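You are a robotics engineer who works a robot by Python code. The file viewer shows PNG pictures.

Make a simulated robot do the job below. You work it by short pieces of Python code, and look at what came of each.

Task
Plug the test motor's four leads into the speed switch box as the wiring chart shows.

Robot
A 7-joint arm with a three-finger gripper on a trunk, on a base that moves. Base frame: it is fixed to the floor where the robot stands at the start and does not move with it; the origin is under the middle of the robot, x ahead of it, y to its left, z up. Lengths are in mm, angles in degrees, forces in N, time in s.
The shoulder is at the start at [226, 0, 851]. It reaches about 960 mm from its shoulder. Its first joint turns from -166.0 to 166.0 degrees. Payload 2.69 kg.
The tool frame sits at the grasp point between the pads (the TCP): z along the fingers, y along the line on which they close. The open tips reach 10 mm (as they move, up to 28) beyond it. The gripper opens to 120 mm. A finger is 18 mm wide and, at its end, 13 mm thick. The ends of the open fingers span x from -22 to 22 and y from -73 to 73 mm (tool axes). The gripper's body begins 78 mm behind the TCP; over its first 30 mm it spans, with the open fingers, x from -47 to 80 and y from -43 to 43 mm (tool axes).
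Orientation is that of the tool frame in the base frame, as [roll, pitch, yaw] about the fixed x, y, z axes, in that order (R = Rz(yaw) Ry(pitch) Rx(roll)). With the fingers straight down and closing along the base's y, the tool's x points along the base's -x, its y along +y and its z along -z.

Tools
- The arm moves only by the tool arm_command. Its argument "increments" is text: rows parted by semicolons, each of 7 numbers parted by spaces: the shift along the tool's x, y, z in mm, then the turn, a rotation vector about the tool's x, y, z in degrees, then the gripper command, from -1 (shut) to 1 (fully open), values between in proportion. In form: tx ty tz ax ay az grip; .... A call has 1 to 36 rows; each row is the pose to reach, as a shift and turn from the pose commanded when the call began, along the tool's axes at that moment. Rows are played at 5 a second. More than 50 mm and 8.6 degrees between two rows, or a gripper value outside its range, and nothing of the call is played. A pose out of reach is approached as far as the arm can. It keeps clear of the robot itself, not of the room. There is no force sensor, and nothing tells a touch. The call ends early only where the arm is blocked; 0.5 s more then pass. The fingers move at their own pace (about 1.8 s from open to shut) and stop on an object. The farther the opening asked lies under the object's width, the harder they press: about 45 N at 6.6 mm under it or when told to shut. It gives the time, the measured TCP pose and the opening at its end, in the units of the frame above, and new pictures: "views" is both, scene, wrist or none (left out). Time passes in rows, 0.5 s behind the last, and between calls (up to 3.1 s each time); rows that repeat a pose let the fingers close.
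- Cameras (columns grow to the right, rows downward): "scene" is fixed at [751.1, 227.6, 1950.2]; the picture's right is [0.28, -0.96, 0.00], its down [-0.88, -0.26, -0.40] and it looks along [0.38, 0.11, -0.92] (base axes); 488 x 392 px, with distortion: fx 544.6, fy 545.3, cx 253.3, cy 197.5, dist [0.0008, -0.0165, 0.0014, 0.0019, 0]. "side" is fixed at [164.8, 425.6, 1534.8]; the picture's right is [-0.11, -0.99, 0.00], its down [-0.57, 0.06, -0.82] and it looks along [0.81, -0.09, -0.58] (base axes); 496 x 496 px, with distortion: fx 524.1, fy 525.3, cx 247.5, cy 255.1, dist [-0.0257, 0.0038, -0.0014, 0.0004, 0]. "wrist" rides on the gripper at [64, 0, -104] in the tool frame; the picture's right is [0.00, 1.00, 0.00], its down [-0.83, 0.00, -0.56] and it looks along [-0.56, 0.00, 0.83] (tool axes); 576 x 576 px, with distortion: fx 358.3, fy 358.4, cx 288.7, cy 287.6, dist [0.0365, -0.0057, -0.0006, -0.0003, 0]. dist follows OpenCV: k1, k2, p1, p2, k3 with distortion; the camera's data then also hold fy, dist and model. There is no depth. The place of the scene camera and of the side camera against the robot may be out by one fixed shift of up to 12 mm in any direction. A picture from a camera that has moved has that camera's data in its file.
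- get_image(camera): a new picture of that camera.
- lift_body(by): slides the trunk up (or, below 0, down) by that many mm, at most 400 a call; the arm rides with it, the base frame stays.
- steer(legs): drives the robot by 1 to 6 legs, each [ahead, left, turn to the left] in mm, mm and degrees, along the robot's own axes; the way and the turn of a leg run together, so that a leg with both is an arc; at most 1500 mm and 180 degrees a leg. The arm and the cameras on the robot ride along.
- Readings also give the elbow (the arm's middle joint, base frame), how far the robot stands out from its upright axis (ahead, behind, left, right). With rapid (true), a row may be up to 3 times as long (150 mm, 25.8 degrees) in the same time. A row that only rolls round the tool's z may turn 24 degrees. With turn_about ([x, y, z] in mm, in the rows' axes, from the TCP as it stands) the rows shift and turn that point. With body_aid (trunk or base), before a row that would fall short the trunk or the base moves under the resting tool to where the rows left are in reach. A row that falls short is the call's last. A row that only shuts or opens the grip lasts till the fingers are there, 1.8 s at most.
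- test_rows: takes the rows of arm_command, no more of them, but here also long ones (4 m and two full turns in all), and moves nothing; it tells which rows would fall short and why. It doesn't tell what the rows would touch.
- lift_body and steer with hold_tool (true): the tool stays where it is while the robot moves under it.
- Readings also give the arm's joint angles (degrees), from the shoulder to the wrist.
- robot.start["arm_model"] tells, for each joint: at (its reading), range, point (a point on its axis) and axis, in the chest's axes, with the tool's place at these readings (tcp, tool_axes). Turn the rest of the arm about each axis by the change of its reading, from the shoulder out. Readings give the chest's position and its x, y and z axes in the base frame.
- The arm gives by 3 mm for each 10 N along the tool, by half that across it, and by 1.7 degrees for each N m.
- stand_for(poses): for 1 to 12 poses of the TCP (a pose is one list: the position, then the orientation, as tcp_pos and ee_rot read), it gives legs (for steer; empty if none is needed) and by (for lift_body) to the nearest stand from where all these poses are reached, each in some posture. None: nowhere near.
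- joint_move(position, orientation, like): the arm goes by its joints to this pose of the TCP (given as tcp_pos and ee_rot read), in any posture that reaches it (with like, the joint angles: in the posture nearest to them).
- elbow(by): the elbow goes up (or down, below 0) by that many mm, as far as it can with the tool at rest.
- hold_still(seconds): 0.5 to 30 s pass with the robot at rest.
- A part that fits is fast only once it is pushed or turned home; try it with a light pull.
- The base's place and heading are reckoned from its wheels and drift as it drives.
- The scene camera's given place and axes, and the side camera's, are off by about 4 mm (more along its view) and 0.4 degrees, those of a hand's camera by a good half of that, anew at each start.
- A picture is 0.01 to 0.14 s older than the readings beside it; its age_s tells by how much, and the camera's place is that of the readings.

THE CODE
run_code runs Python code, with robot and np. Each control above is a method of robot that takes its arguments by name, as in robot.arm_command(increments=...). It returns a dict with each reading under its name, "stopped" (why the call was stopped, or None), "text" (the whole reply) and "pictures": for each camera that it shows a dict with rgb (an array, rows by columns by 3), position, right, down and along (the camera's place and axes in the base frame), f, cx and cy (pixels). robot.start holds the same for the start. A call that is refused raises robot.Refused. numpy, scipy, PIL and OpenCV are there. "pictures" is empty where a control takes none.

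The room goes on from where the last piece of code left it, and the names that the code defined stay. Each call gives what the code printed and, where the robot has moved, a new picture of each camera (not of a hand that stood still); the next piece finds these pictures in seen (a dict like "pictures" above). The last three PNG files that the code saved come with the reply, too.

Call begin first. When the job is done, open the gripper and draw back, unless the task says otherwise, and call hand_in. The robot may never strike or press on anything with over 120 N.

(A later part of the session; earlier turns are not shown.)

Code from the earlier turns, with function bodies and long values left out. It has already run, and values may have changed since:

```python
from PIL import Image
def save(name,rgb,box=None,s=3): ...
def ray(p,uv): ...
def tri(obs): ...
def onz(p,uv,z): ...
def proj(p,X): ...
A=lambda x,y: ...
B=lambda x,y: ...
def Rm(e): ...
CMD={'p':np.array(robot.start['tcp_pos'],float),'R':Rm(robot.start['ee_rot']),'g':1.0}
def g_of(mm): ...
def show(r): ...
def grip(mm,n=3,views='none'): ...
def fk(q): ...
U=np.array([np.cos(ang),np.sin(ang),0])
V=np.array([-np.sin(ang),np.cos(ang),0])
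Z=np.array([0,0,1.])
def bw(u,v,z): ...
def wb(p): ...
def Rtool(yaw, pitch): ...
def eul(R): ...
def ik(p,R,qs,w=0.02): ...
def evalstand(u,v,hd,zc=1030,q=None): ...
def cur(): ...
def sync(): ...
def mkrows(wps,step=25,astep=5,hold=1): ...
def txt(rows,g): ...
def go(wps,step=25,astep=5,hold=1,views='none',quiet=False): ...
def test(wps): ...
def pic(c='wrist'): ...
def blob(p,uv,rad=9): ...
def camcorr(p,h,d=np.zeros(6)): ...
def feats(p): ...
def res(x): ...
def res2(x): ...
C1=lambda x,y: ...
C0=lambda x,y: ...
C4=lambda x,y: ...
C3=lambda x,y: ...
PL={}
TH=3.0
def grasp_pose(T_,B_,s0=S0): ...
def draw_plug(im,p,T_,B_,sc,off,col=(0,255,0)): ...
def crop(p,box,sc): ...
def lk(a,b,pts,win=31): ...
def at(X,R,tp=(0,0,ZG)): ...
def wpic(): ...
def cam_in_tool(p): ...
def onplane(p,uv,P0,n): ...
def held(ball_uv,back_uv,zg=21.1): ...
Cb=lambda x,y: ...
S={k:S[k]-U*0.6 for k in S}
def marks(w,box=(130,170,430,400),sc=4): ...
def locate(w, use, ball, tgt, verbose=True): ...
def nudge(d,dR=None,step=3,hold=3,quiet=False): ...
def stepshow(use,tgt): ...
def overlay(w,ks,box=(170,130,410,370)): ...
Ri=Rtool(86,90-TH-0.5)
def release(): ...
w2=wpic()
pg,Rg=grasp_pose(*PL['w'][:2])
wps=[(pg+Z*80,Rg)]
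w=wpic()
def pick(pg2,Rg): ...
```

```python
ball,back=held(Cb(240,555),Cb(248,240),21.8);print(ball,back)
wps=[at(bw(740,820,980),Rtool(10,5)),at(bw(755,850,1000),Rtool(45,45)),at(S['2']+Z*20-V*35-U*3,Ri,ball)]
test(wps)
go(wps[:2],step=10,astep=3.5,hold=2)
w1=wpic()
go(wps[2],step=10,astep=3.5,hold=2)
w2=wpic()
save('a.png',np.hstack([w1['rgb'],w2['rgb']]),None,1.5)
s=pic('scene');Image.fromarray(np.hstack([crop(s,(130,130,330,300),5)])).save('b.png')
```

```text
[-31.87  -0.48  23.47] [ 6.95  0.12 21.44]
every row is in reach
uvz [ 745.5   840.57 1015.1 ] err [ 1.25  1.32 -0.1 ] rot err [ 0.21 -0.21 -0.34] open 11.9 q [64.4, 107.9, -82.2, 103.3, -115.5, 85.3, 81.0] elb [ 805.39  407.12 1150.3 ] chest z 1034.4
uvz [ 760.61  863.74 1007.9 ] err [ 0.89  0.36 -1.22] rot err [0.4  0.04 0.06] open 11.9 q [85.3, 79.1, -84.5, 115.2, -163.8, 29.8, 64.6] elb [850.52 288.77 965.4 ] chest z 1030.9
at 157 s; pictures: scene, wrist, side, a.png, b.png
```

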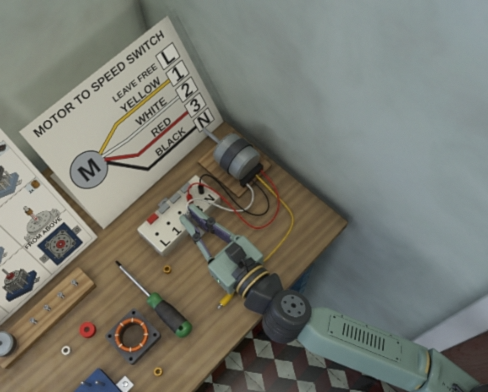

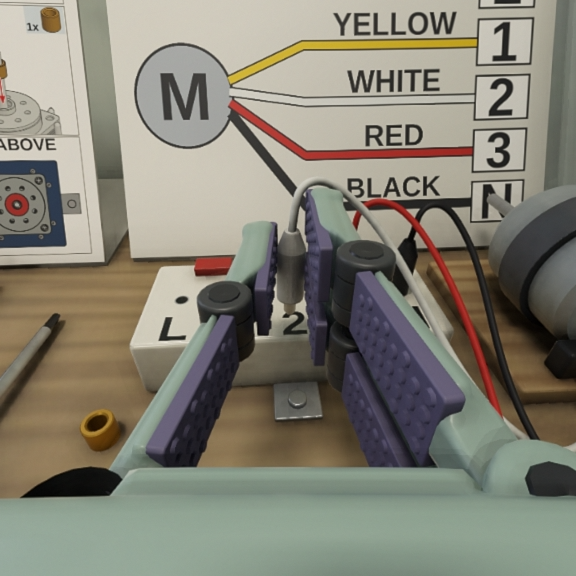

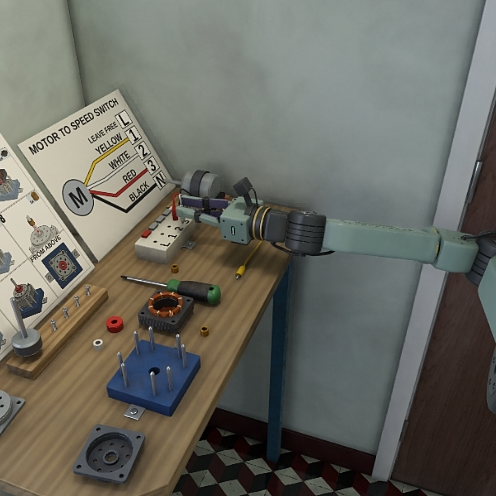

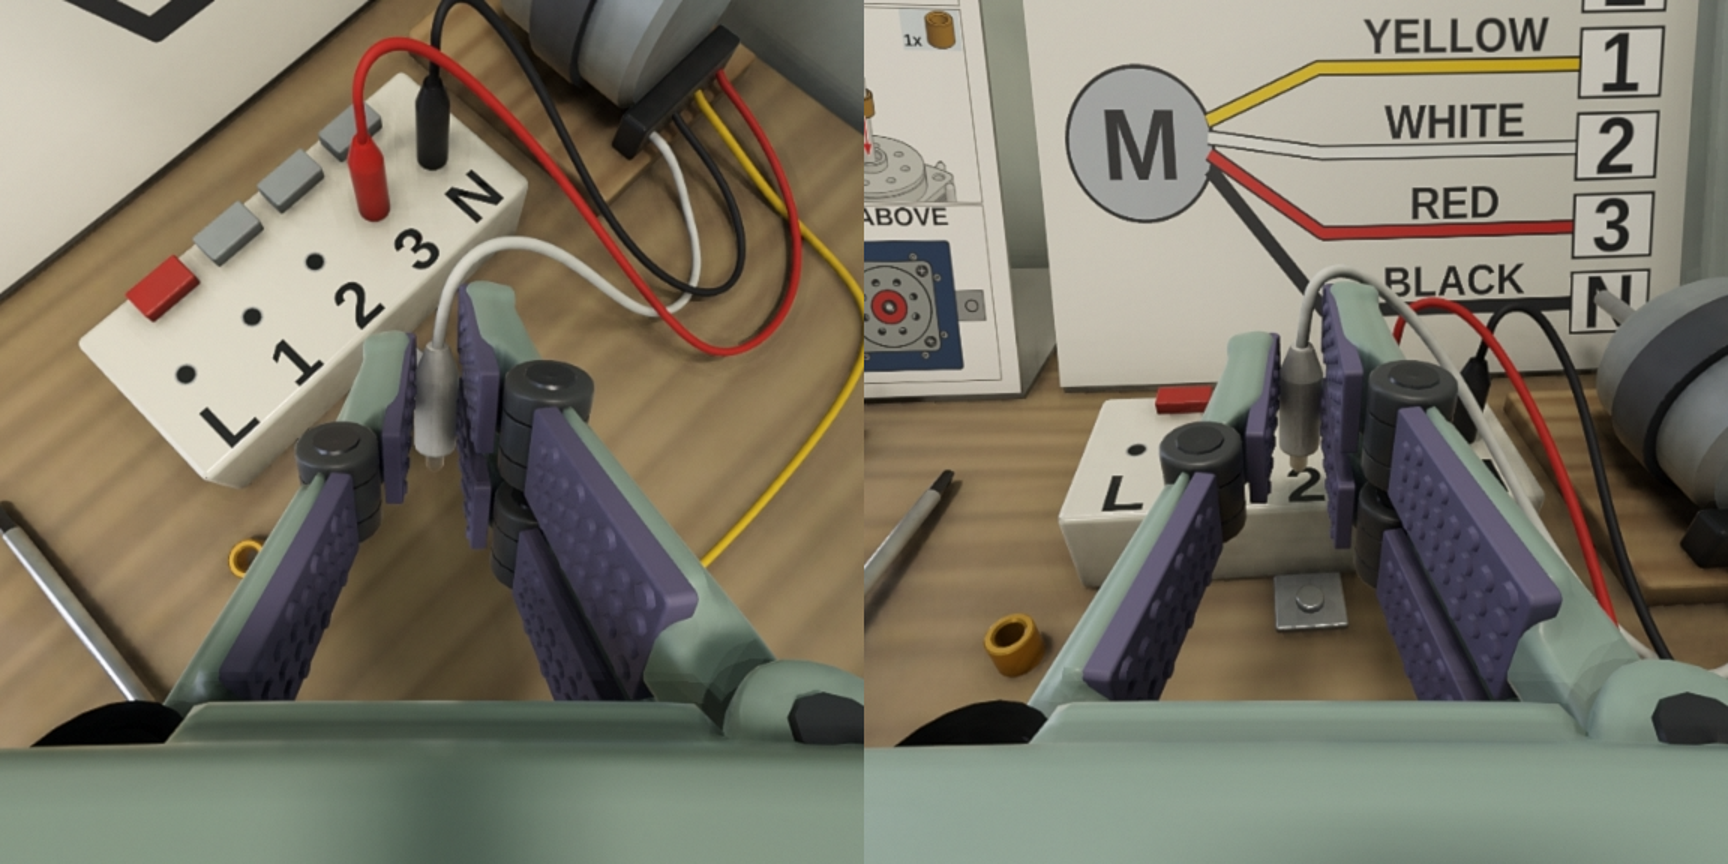

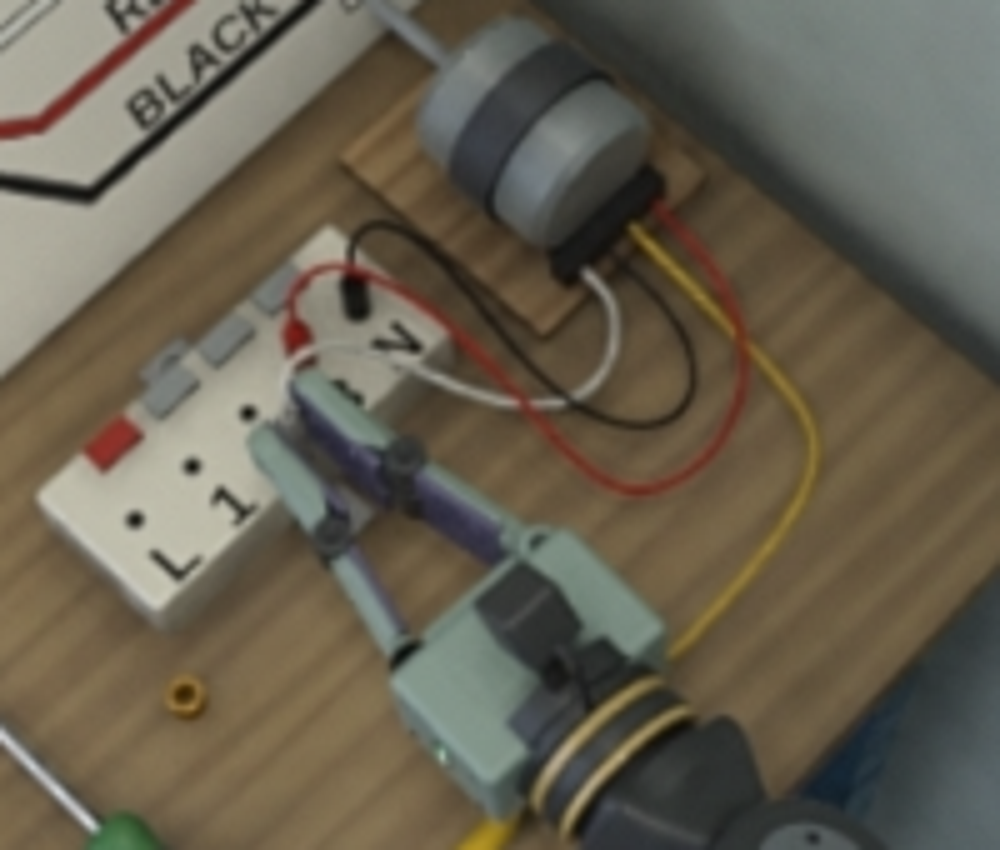

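```python
Ri=Rtool(90,90-TH-0.5)
wp=at(S['2']+Z*16.5+V*0.5+U*0.5,Ri,ball);test(wp)
go(wp,step=6,astep=1,hold=3)
tiles=[]
rel=stepshow(['L','2'],'2')
nudge((-rel[0],-rel[1],8-rel[2]));rel=stepshow(['L','2'],'2')
nudge((-rel[0]*.8,-rel[1]*.8,4.2-rel[2]));rel=stepshow(['L'],'2')
Image.fromarray(np.hstack(tiles)).save('a.png')
```

```text
every row is in reach
uvz [ 764.68  897.76 1005.1 ] err [-0.04 -1.11 -0.52] rot err [-0.2  -0.12  0.27] open 11.9 q [80.4, 75.2, -80.7, 106.9, -151.0, 24.6, 47.6] elb [843.67 321.19 947.5 ] chest z 1033.3
holes [('L', [162.4, 333.7], 109), ('2', [289.2, 333.6], 110)] corr [ 0.31 -0.07  0.42] res 0.23 
  ball rel [ 0.04 -0.93 16.56]
uvz [765.75 897.84 997.9 ] err [ 1.08 -1.95  0.84] rot err [-0.1  -0.09 -0.13] open 11.9 q [80.0, 71.3, -79.0, 106.7, -148.8, 25.5, 41.6] elb [836.86 318.72 927.2 ] chest z 1035.0
holes [('L', [156.3, 321.5], 111), ('2', [287.8, 321.3], 123)] corr [-0.7  -0.57 -0.61] res 0.56 
  ball rel [0.76 0.01 7.89]
uvz [764.96 900.35 993.6 ] err [0.89 0.57 0.24] rot err [-0.1  -0.11 -0.03] open 11.9 q [79.8, 70.8, -79.1, 106.5, -149.3, 25.4, 41.4] elb [834.4 319.4 920.9] chest z 1035.0
holes [('L', [156.2, 317.4], 114)] corr [-0.87 -0.65 -0.25] res 0.12 
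  ball rel [-0.1   0.86  4.94]
at 162 s; pictures: scene, wrist, side, a.png
```

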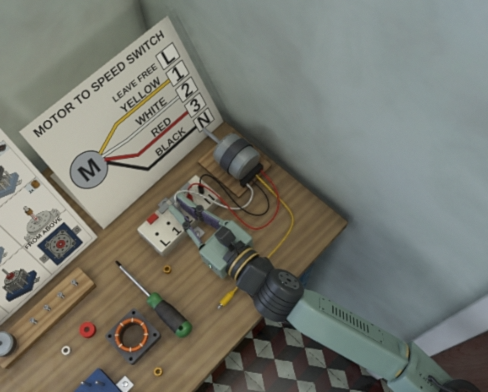

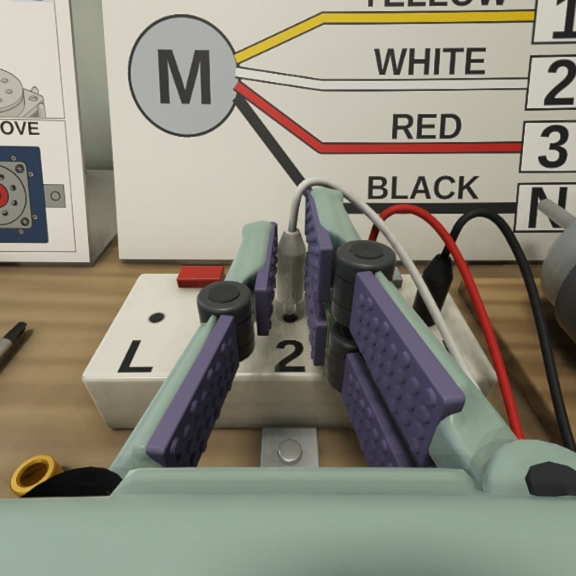

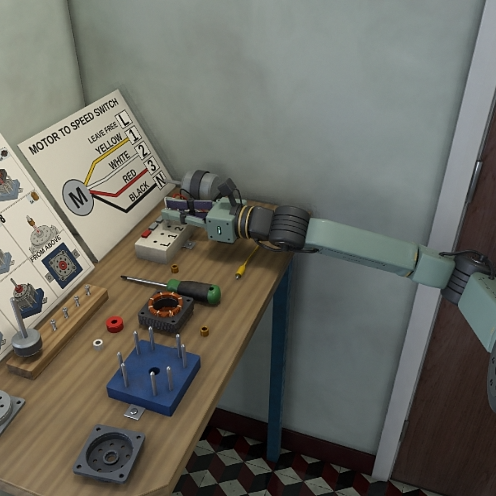

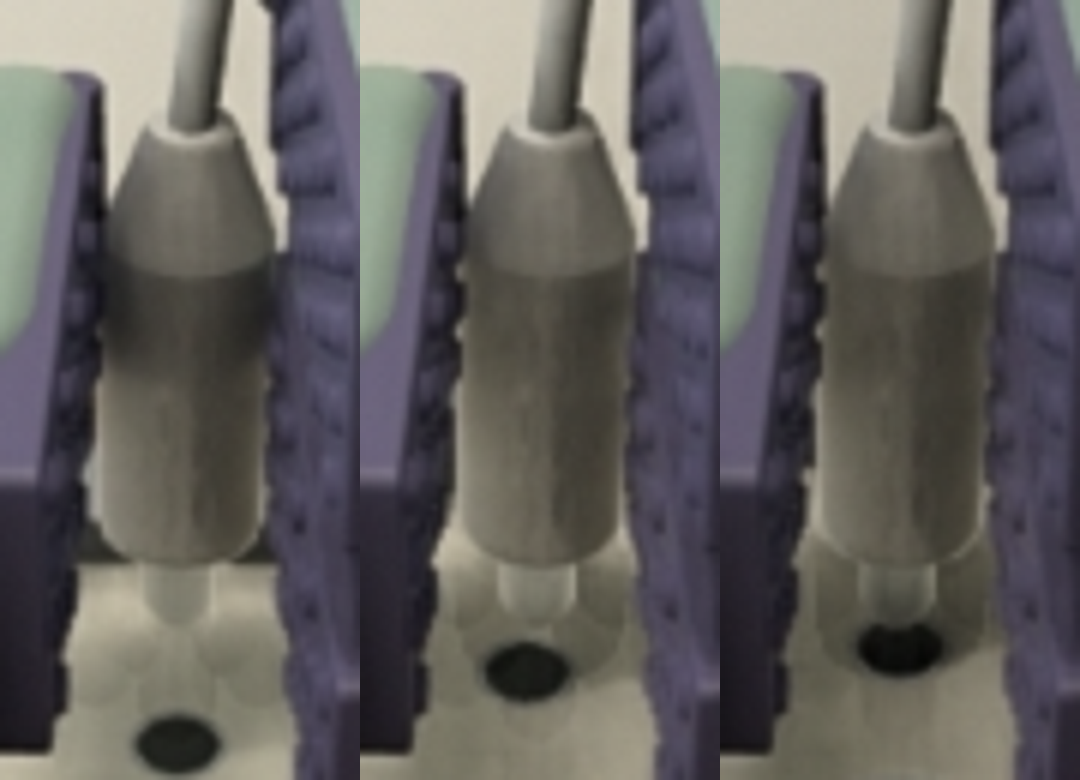

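```python
tiles=[]
nudge((0.1,-0.9,-2));rel=stepshow(['L'],'2')
nudge((0,0,-2));rel=stepshow(['L'],'2')
nudge((0,0,-2.5));rel=stepshow(['L'],'2')
Image.fromarray(np.hstack(tiles)).save('a.png')
```

```text
uvz [764.46 898.43 992.5 ] err [ 0.29 -0.45  1.14] rot err [ 0.   -0.15 -0.03] open 11.9 q [80.1, 70.5, -79.2, 106.8, -149.4, 25.4, 41.3] elb [835.37 316.76 916.9 ] chest z 1035.0
holes [('L', [156.0, 311.8], 109)] corr [-0.51 -0.41 -0.19] res 0.07 
  ball rel [ 0.21 -1.25  3.32]
uvz [765.89 898.02 990.1 ] err [ 1.72 -0.86  0.74] rot err [ 0.1  -0.14 -0.03] open 11.9 q [80.1, 70.1, -79.3, 106.8, -149.6, 25.3, 41.2] elb [835.48 321.05 917.5 ] chest z 1035.0
holes [('L', [155.4, 309.5], 109)] corr [-0.09 -0.65 -0.71] res 0.13 
  ball rel [-0.33 -0.13  1.19]
uvz [764.68 898.2  990.3 ] err [ 0.51 -0.67  3.44] rot err [ 0.21 -0.19 -0.23] open 11.9 q [80.1, 69.8, -79.2, 106.8, -150.0, 25.3, 41.0] elb [834.3  317.35 917.6 ] chest z 1035.0
holes [('L', [154.7, 307.4], 110)] corr [-0.07 -0.41 -0.45] res 0.08 
  ball rel [-0.17 -0.49  0.08]
at 165 s; pictures: scene, wrist, side, a.png
```

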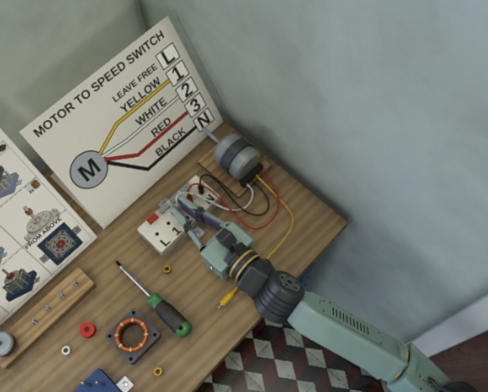

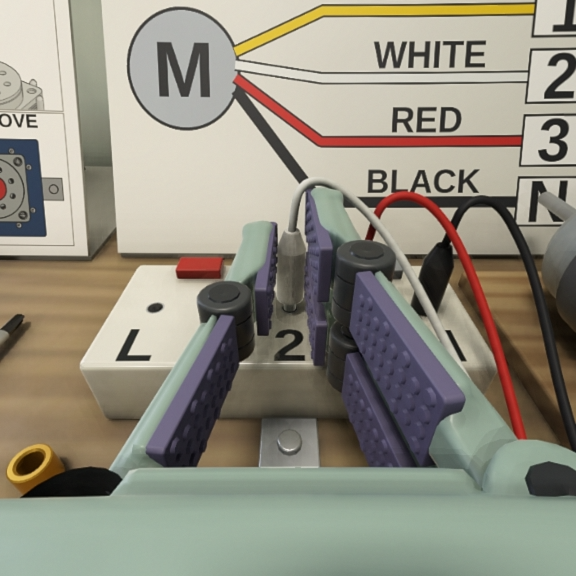

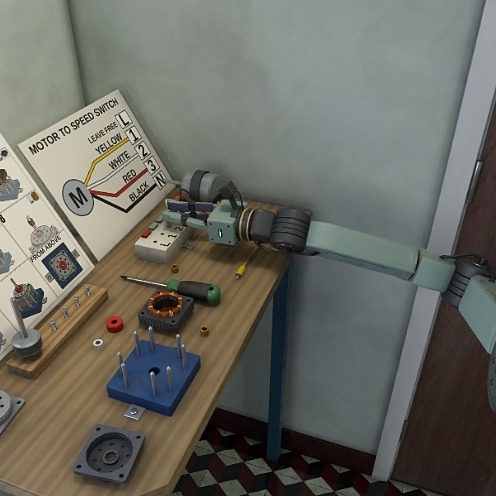

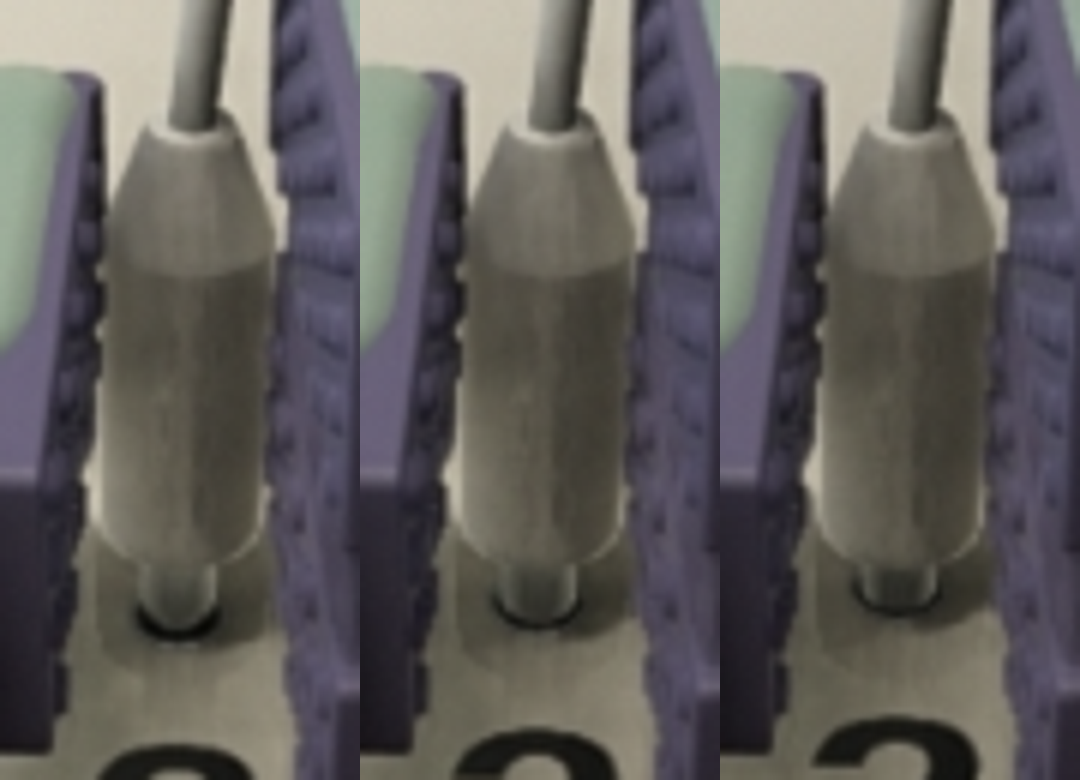

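```python
tiles=[]
for i in range(6):
    nudge((0,0,-2.3));rel=stepshow(['L'],'2')
    if cur()[0][2]-CMD['p'][2]>7.0: break
Image.fromarray(np.hstack(tiles)).save('a.png')
```

```text
uvz [765.17 897.89 987.9 ] err [ 1.   -0.99  3.34] rot err [ 0.51 -0.23 -0.13] open 11.9 q [80.1, 69.2, -79.2, 106.7, -150.4, 24.9, 40.8] elb [832.78 317.71 914.5 ] chest z 1035.1
holes [('L', [154.0, 304.8], 109)] corr [ 0.07 -0.16 -0.24] res 0.04 
  ball rel [ 0.31 -1.42 -0.57]
uvz [764.81 898.16 988.1 ] err [ 0.65 -0.72  5.84] rot err [ 0.72 -0.33 -0.13] open 11.9 q [80.1, 68.7, -79.2, 106.7, -150.8, 24.6, 40.6] elb [833.28 319.63 913.6 ] chest z 1034.1
holes [('L', [153.5, 303.1], 112)] corr [-0.9  -0.46 -0.04] res 0.12 
  ball rel [ 0.06 -0.91 -1.95]
uvz [764.81 897.93 985.6 ] err [ 0.65 -0.94  5.64] rot err [ 0.61 -0.26 -0.13] open 11.9 q [80.0, 67.5, -78.7, 106.6, -150.0, 24.9, 38.6] elb [829.11 317.02 901.1 ] chest z 1034.3
holes [('L', [152.1, 297.5], 111)] corr [ 0.18 -0.71 -1.02] res 0.17 
  ball rel [-0.07 -0.69 -5.2 ]
uvz [764.59 897.49 982.4 ] err [ 0.42 -1.39  4.74] rot err [ 0.81 -0.28 -0.03] open 11.9 q [80.0, 67.2, -78.7, 106.6, -150.2, 24.8, 38.5] elb [828.59 319.21 901.1 ] chest z 1034.3
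holes [('L', [151.5, 295.2], 111)] corr [-0.09 -0.09 -0.06] res 0.01 
  ball rel [-0.02 -0.85 -6.23]
uvz [764.54 897.35 982.2 ] err [ 0.37 -1.52  6.84] rot err [ 1.23 -0.39  0.08] open 11.9 q [80.0, 66.8, -78.7, 106.6, -150.6, 24.5, 38.3] elb [827.69 318.99 899.6 ] chest z 1034.4
holes [('L', [151.5, 294.8], 108)] corr [ 1.21 -0.1  -0.87] res 0.16 
  ball rel [-0.05 -0.77 -6.2 ]
uvz [764.5  897.22 982.  ] err [ 0.33 -1.66  8.94] rot err [ 1.56 -0.48 -0.02] open 11.9 q [80.0, 66.4, -78.6, 106.5, -151.0, 24.2, 38.2] elb [825.01 318.78 897.1 ] chest z 1034.4
holes [('L', [151.5, 294.5], 110)] corr [-0.79 -0.44 -0.1 ] res 0.1 
  ball rel [-0.37 -0.09 -6.88]
at 170 s; pictures: scene, wrist, side
```

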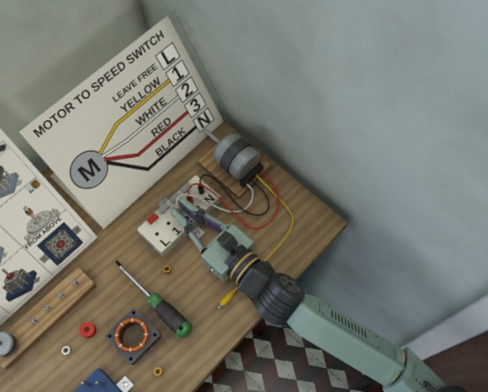

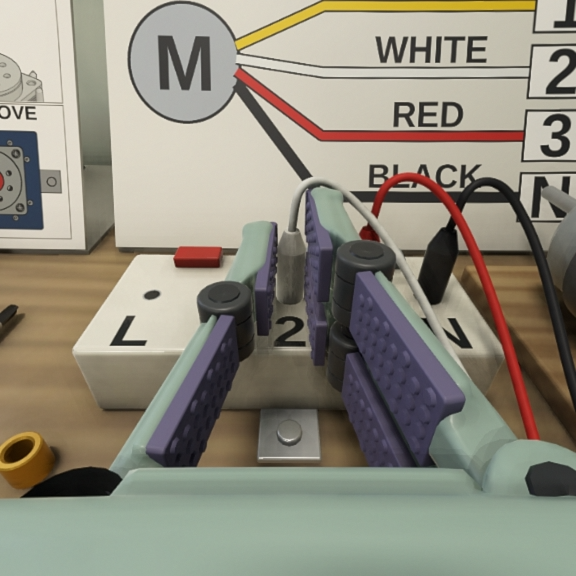

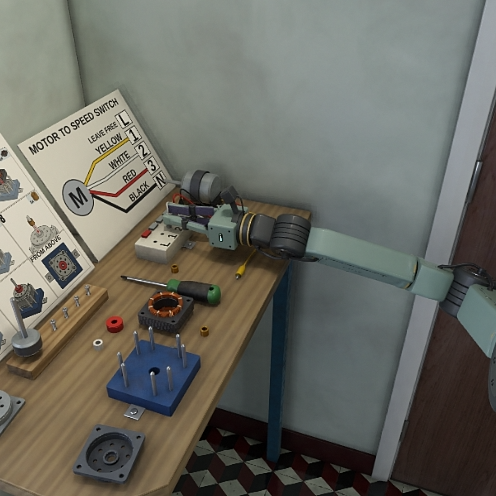

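```python
tiles=tiles[-2:]
for d in (10.5,-7,5.5):
    nudge((0,0,d));rel=stepshow(['L'],'2')
Image.fromarray(np.hstack(tiles)).save('a.png')
release()
w2=wpic()
Image.fromarray(crop(w2,(150,130,450,360),4)).save('b.png')
```

```text
uvz [764.59 897.94 982.7 ] err [ 0.42 -0.94 -0.86] rot err [ 0.1  -0.13 -0.03] open 11.9 q [80.0, 67.9, -78.6, 106.7, -149.0, 25.6, 38.3] elb [831.72 320.31 906.2 ] chest z 1034.2
holes [('L', [151.6, 295.6], 114)] corr [-0.96 -0.7  -0.31] res 0.13 
  ball rel [-0.02 -0.89 -6.25]
uvz [764.5  897.44 982.2 ] err [ 0.33 -1.43  5.64] rot err [ 1.03 -0.41 -0.22] open 11.9 q [79.9, 66.6, -78.4, 106.7, -150.3, 24.9, 37.8] elb [827.6  318.72 897.1 ] chest z 1034.4
holes [('L', [151.5, 295.0], 111)] corr [-1.12 -0.18  0.47] res 0.15 
  ball rel [ 0.04 -0.92 -6.3 ]
uvz [764.54 897.8  982.6 ] err [ 0.38 -1.08  0.54] rot err [ 0.31 -0.23  0.07] open 11.9 q [79.9, 67.4, -78.5, 106.7, -149.2, 25.4, 37.8] elb [826.31 320.43 905.  ] chest z 1034.2
holes [('L', [151.6, 295.3], 114)] corr [-0.34 -0.22 -0.08] res 0.04 
  ball rel [ 0.03 -1.12 -6.12]
{'stopped': None, 'clock': 175.3, 'tcp_pos': [1083.2, 467.3, 980.7], 'ee_rot': [175.4, -86.8, 68.3], 'opening': 16.8, 'joint angles': [79.9, 67.2, -78.4, 106.7, -149.4, 25.5, 37.8], 'elbow': [884.3, -78.6, 901.0]}
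uvz [765.76 883.13 983.3 ] err [ 1.6   0.22 -0.74] rot err [ 0.31 -0.24  0.07] open 16.8 q [82.4, 67.0, -78.8, 109.3, -148.5, 26.0, 37.3] elb [828.8  308.16 901.6 ] chest z 1034.7
uvz [760.28 853.1  992.4 ] err [0.12 0.14 0.53] rot err [ 0.31 -0.23 -0.03] open 16.8 q [86.8, 66.4, -79.0, 115.2, -147.3, 28.2, 36.8] elb [833.07 279.16 897.1 ] chest z 1034.7
at 178 s; pictures: scene, wrist, side, a.png, b.png
```

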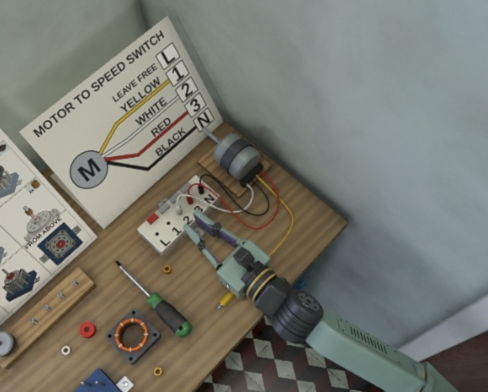

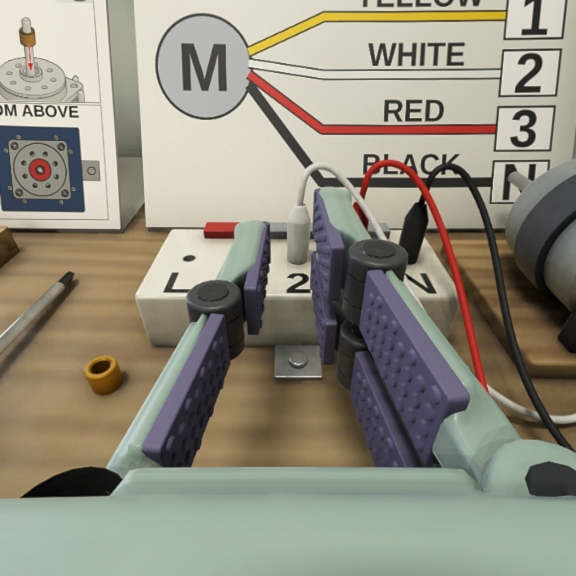

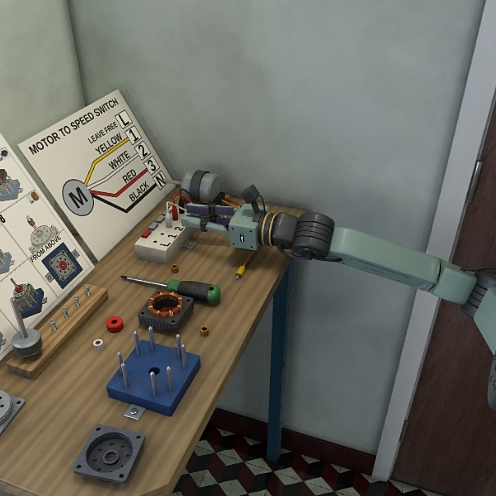

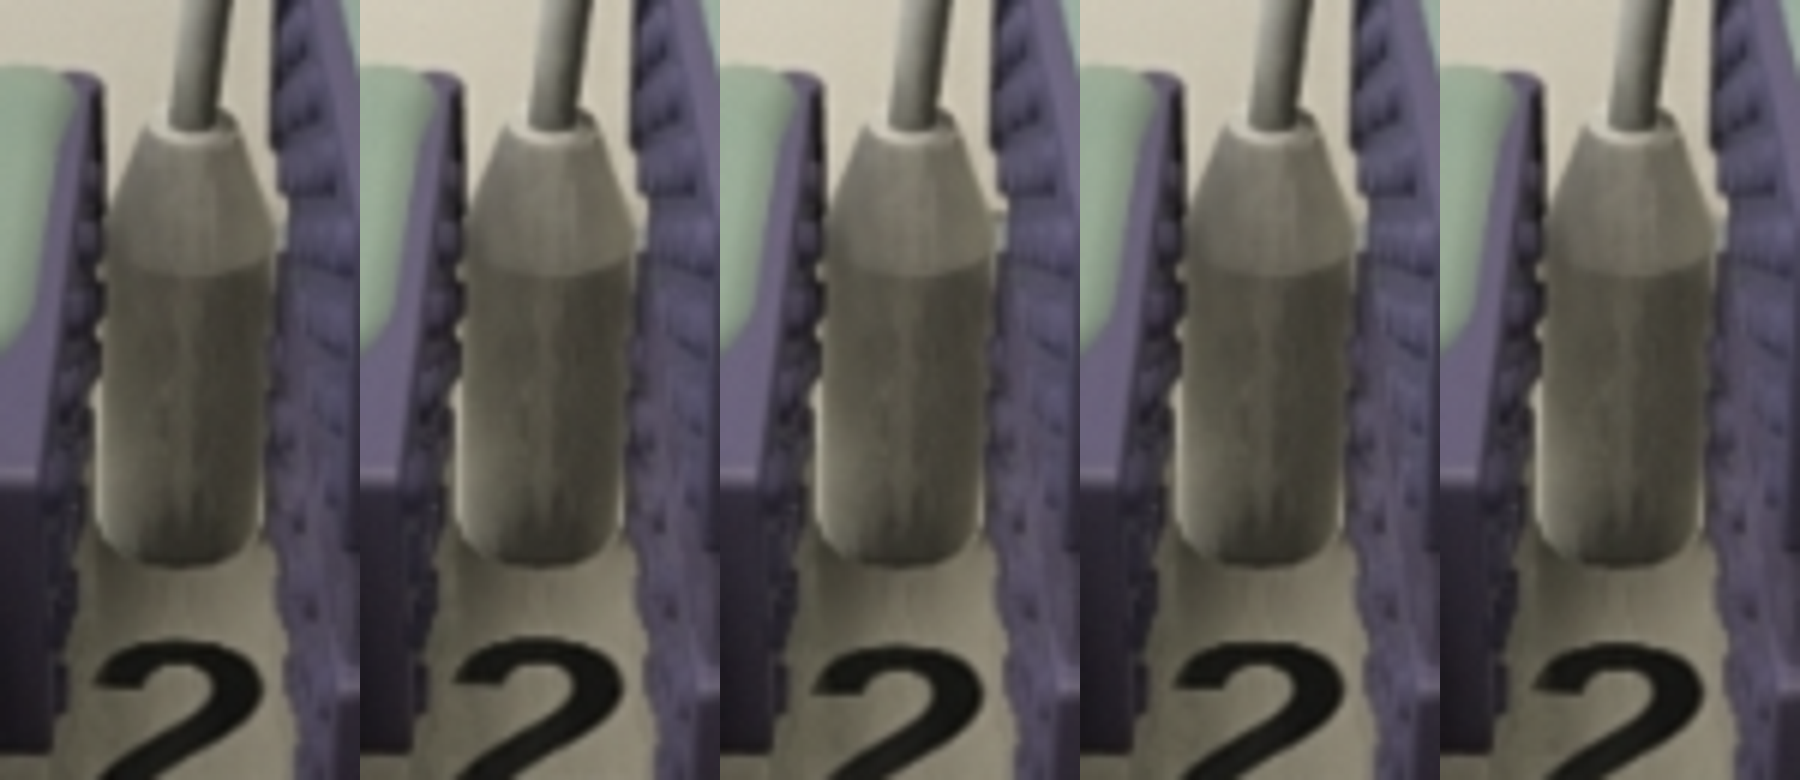

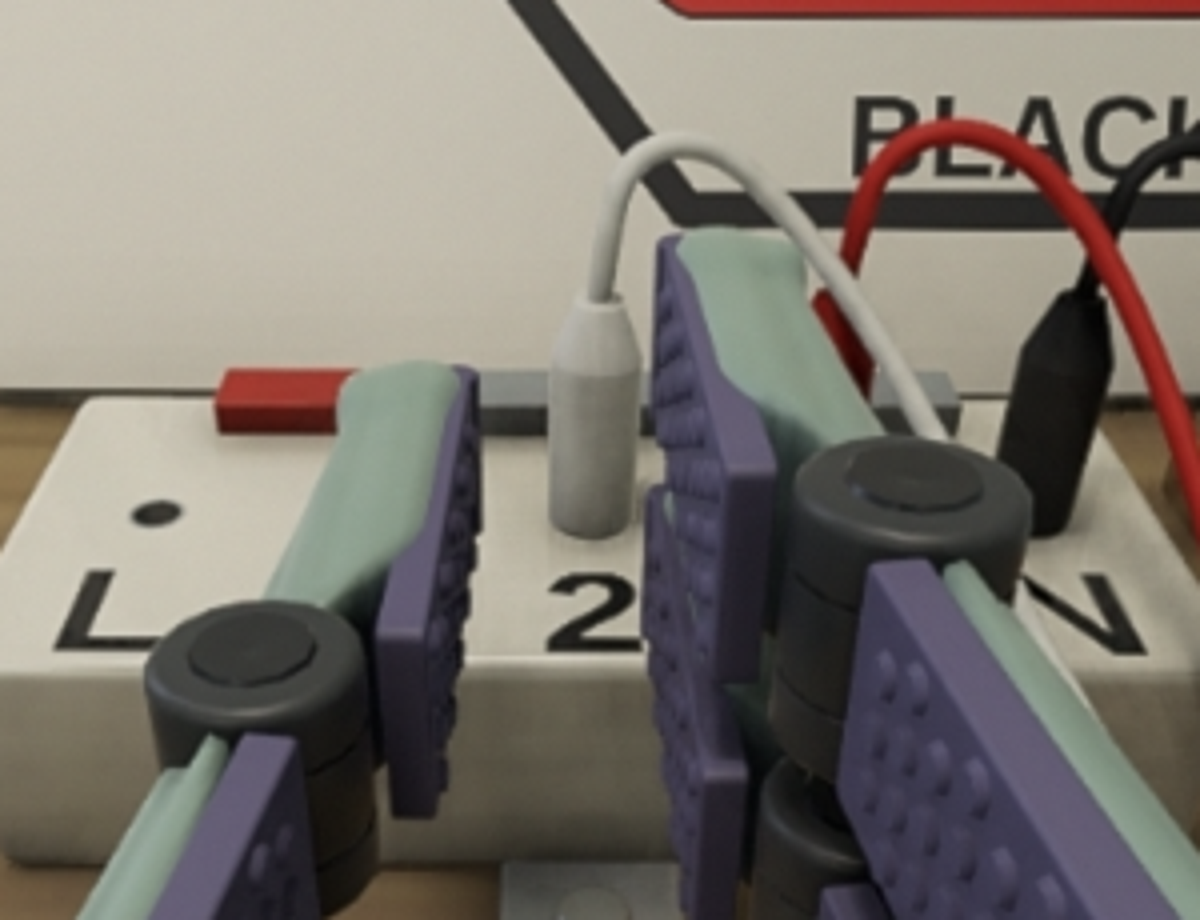

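```python
pg,Rg=grasp_pose(*PL['y'][:2]);print(wb(pg))
go((bw(750,840,1035),Rtool(90,82)),step=12)
CMD['g']=g_of(22)
wps=[(bw(745,790,1050),Rtool(48,42)),(pg+Z*70,Rg)]
test(wps)
go(wps,step=20,astep=4.5,hold=2)
go((pg+Z*25,Rg),step=10,hold=3)
w=wpic();Image.fromarray(overlay(w,'y')).save('a.png')
```

```text
[720.79 742.59 948.97]
uvz [ 749.97  839.2  1035.6 ] err [-0.03 -0.8   0.6 ] rot err [ 0.11 -0.37 -0.11] open 16.8 q [87.0, 75.8, -76.0, 118.2, -138.8, 34.9, 39.8] elb [850.94 275.94 954.6 ] chest z 1034.5
every row is in reach
uvz [ 722.77  743.15 1017.5 ] err [ 1.98  0.56 -1.47] rot err [ 0.2   0.   -0.12] open 21.7 q [65.1, 106.4, -74.9, 84.4, -71.7, 104.8, 107.6] elb [ 809.3   403.03 1145.  ] chest z 1034.3
uvz [722.09 742.26 972.9 ] err [ 1.3  -0.33 -1.07] rot err [ 0.5   0.11 -0.13] open 21.7 q [66.4, 103.0, -77.6, 88.6, -74.2, 101.1, 108.7] elb [ 820.65  399.71 1123.6 ] chest z 1034.3
at 187 s; pictures: scene, wrist, side, a.png
```

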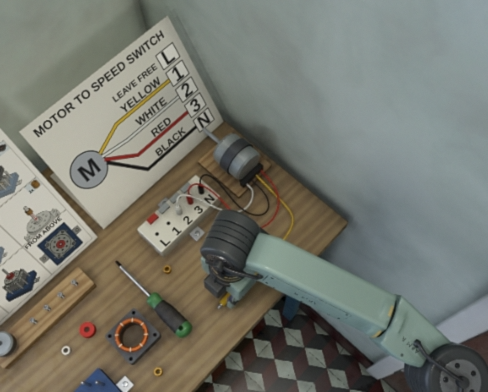

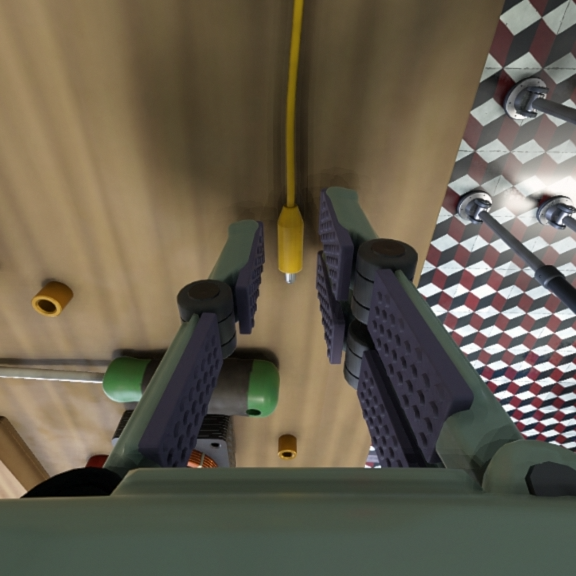

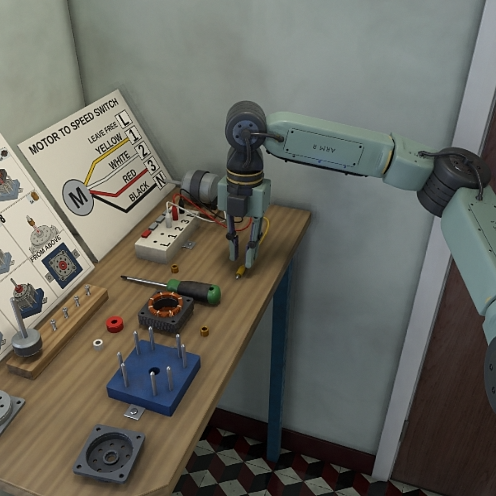

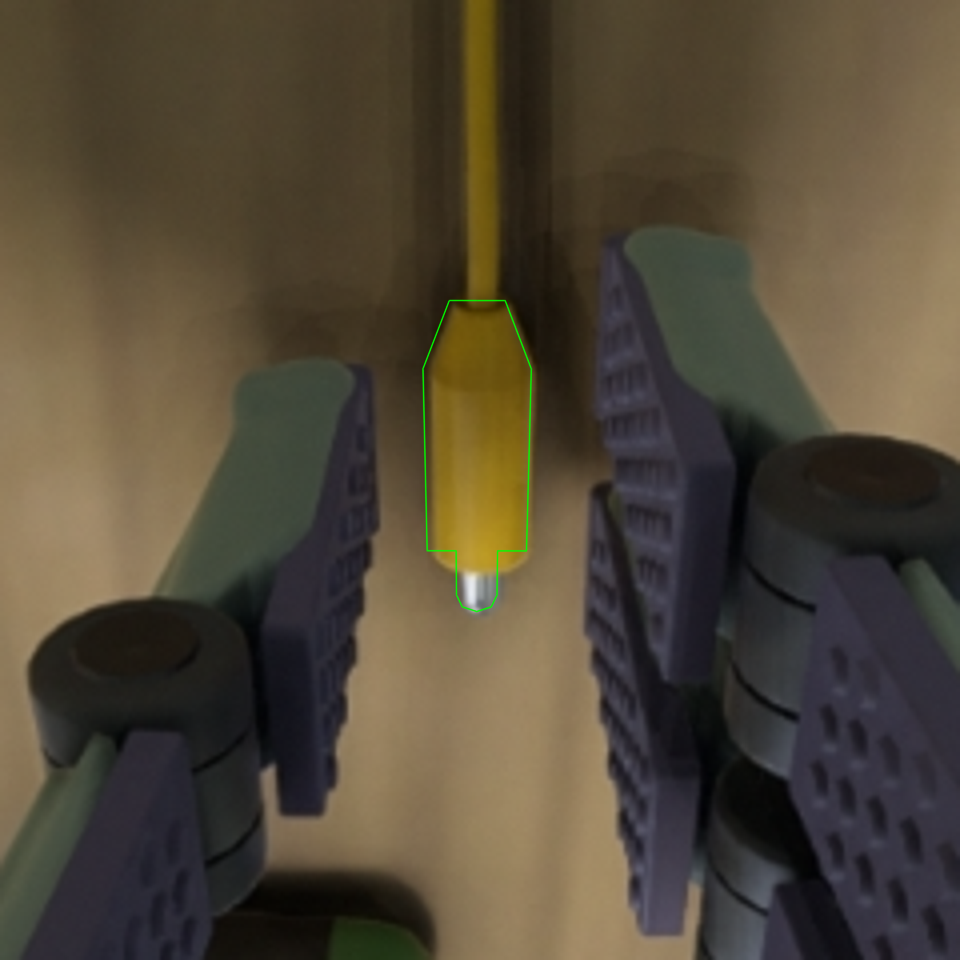

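```python
pick(pg-U*0.8,Rg)
```

```text
uvz [722.26 741.23 953.4 ] err [ 2.27 -1.36 -1.57] rot err [ 0.5   0.11 -0.13] open 21.7 q [66.8, 101.8, -78.8, 90.0, -75.3, 99.7, 109.0] elb [ 820.27  396.4  1115.6 ] chest z 1034.3
uvz [720.26 743.48 950.3 ] err [0.27 0.89 0.13] rot err [ 0.5   0.11 -0.13] open 21.7 q [66.8, 101.4, -79.2, 90.2, -75.6, 99.2, 109.1] elb [ 819.97  398.15 1111.9 ] chest z 1034.3
{'stopped': None, 'clock': 191.1, 'tcp_pos': [974.9, 348.0, 950.3], 'ee_rot': [-179.5, 3.1, -25.0], 'opening': 14.7, 'joint angles': [66.8, 101.4, -79.2, 90.2, -75.6, 99.2, 109.1], 'elbow': [911.5, -5.8, 1111.9]}
{'stopped': None, 'clock': 192.1, 'tcp_pos': [974.9, 348.0, 950.3], 'ee_rot': [-179.5, 3.1, -25.0], 'opening': 11.8, 'joint angles': [66.8, 101.4, -79.2, 90.2, -75.6, 99.2, 109.1], 'elbow': [911.5, -5.8, 1111.9]}
{'stopped': None, 'clock': 193.5, 'tcp_pos': [974.9, 348.0, 950.3], 'ee_rot': [-179.5, 3.1, -25.0], 'opening': 11.8, 'joint angles': [66.8, 101.4, -79.2, 90.2, -75.6, 99.2, 109.1], 'elbow': [911.5, -5.8, 1111.9]}
uvz [720.44 742.89 974.6 ] err [0.45 0.31 0.63] rot err [ 0.5   0.11 -0.13] open 11.8 q [66.3, 103.3, -77.7, 88.7, -74.0, 100.9, 108.9] elb [ 819.53  399.27 1125.4 ] chest z 1034.3
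at 195 s; pictures: scene, wrist, side, a.png
```

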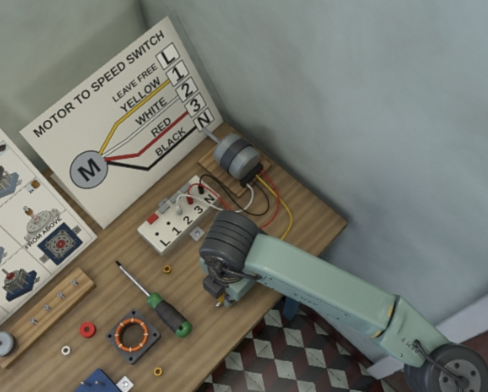

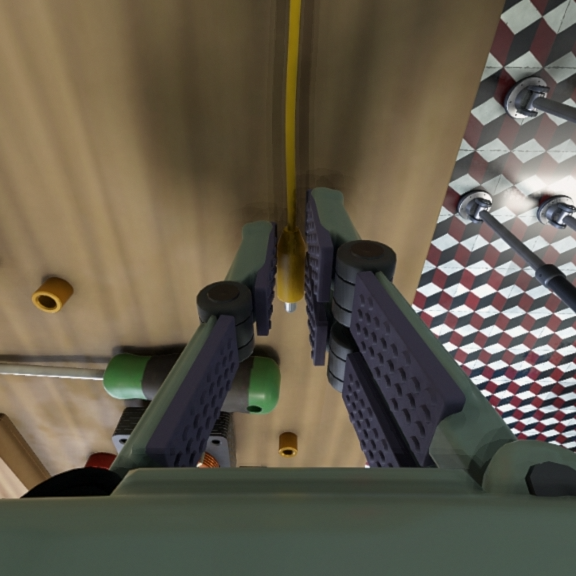

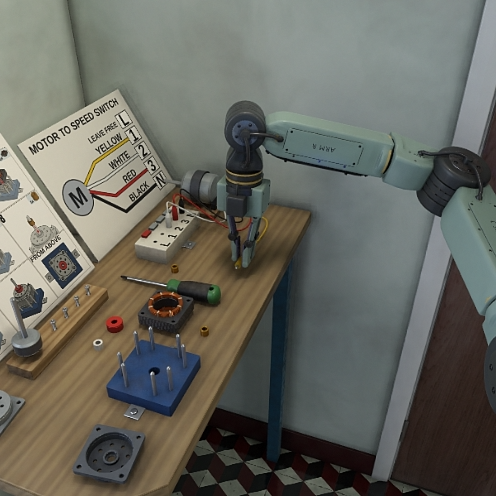

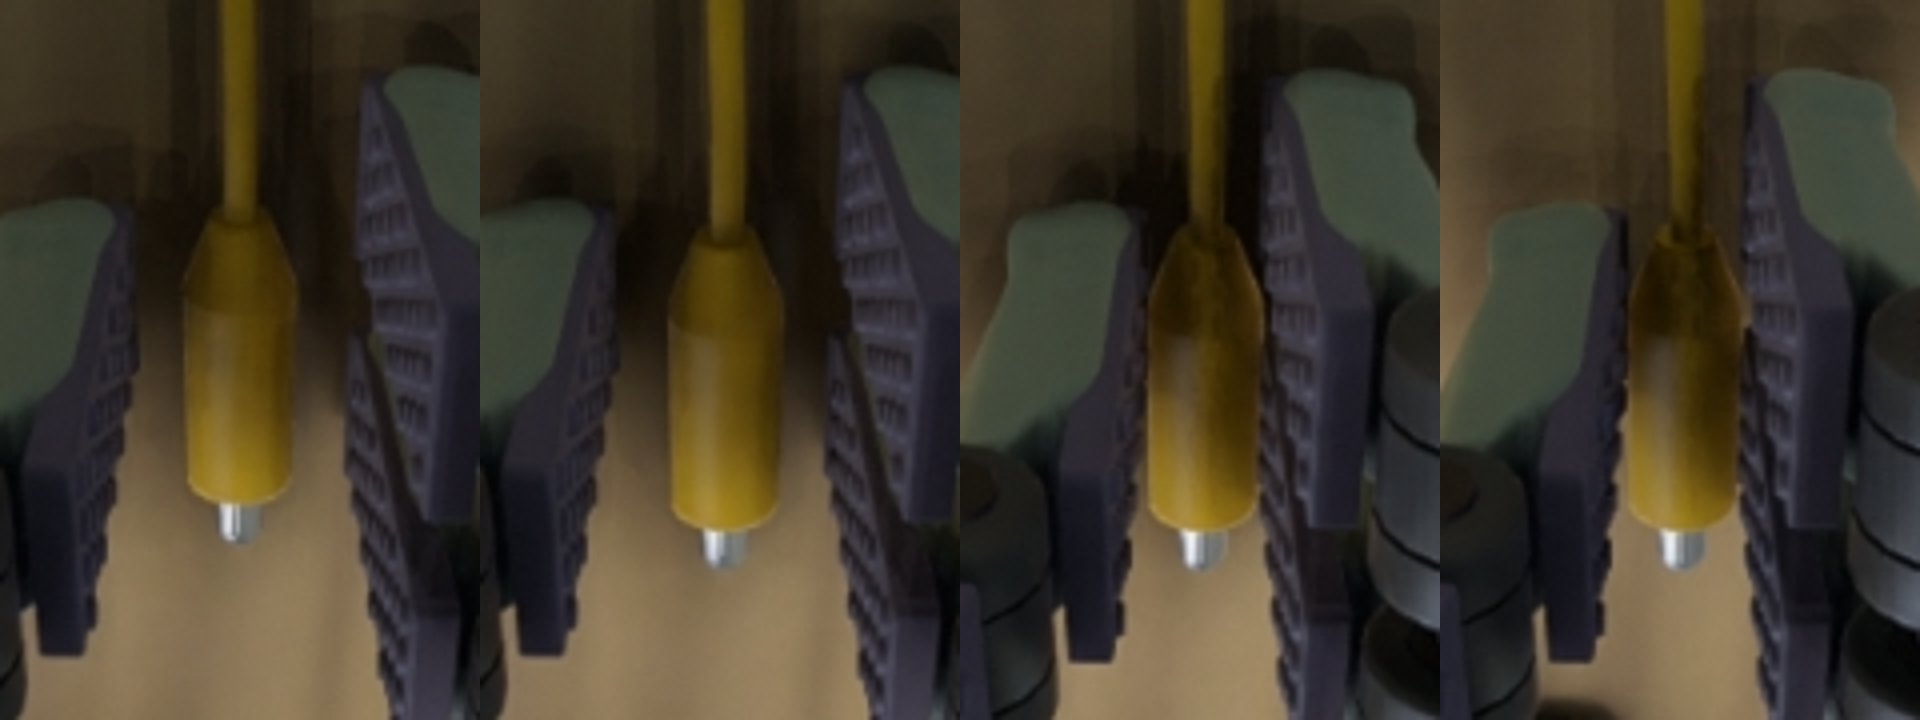

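```python
ball,back=held(Cb(241,549),Cb(247,233),22.2);print(ball,back)
Ri=Rtool(91,90-TH-0.5)
wps=[at(bw(735,765,985),Rtool(8,5)),at(bw(738,835,1005),Rtool(48,45)),at(S['1']+Z*20-V*35-U*2,Ri,ball)]
test(wps+[at(S['1']+Z*16.5,Ri,ball),at(S['1']-Z*14,Ri,ball)])
go(wps[:2],step=10,astep=3.5,hold=2)
w1=wpic()
go(wps[2],step=10,astep=3.5,hold=2)
w2=wpic()
save('a.png',np.hstack([w1['rgb'],w2['rgb']]),None,1.5)
s=pic('scene');Image.fromarray(np.hstack([crop(s,(130,130,330,300),5)])).save('b.png')
```

```text
[-31.32  -0.37  23.84] [ 7.5   0.02 21.81]
every row is in reach
uvz [ 728.24  822.9  1019.1 ] err [ 0.41 -0.8  -1.1 ] rot err [-0.09 -0.11 -0.08] open 11.8 q [66.7, 109.3, -80.6, 107.7, -113.2, 84.6, 80.6] elb [ 807.64  392.4  1160.2 ] chest z 1032.7
uvz [ 732.52  863.49 1008.6 ] err [-0.02  0.55  0.01] rot err [ 0.32 -0.29 -0.13] open 11.8 q [85.3, 79.3, -85.5, 116.2, -161.8, 26.1, 62.7] elb [853.93 290.9  972.1 ] chest z 1035.3
at 203 s; pictures: scene, wrist, side, a.png, b.png
```

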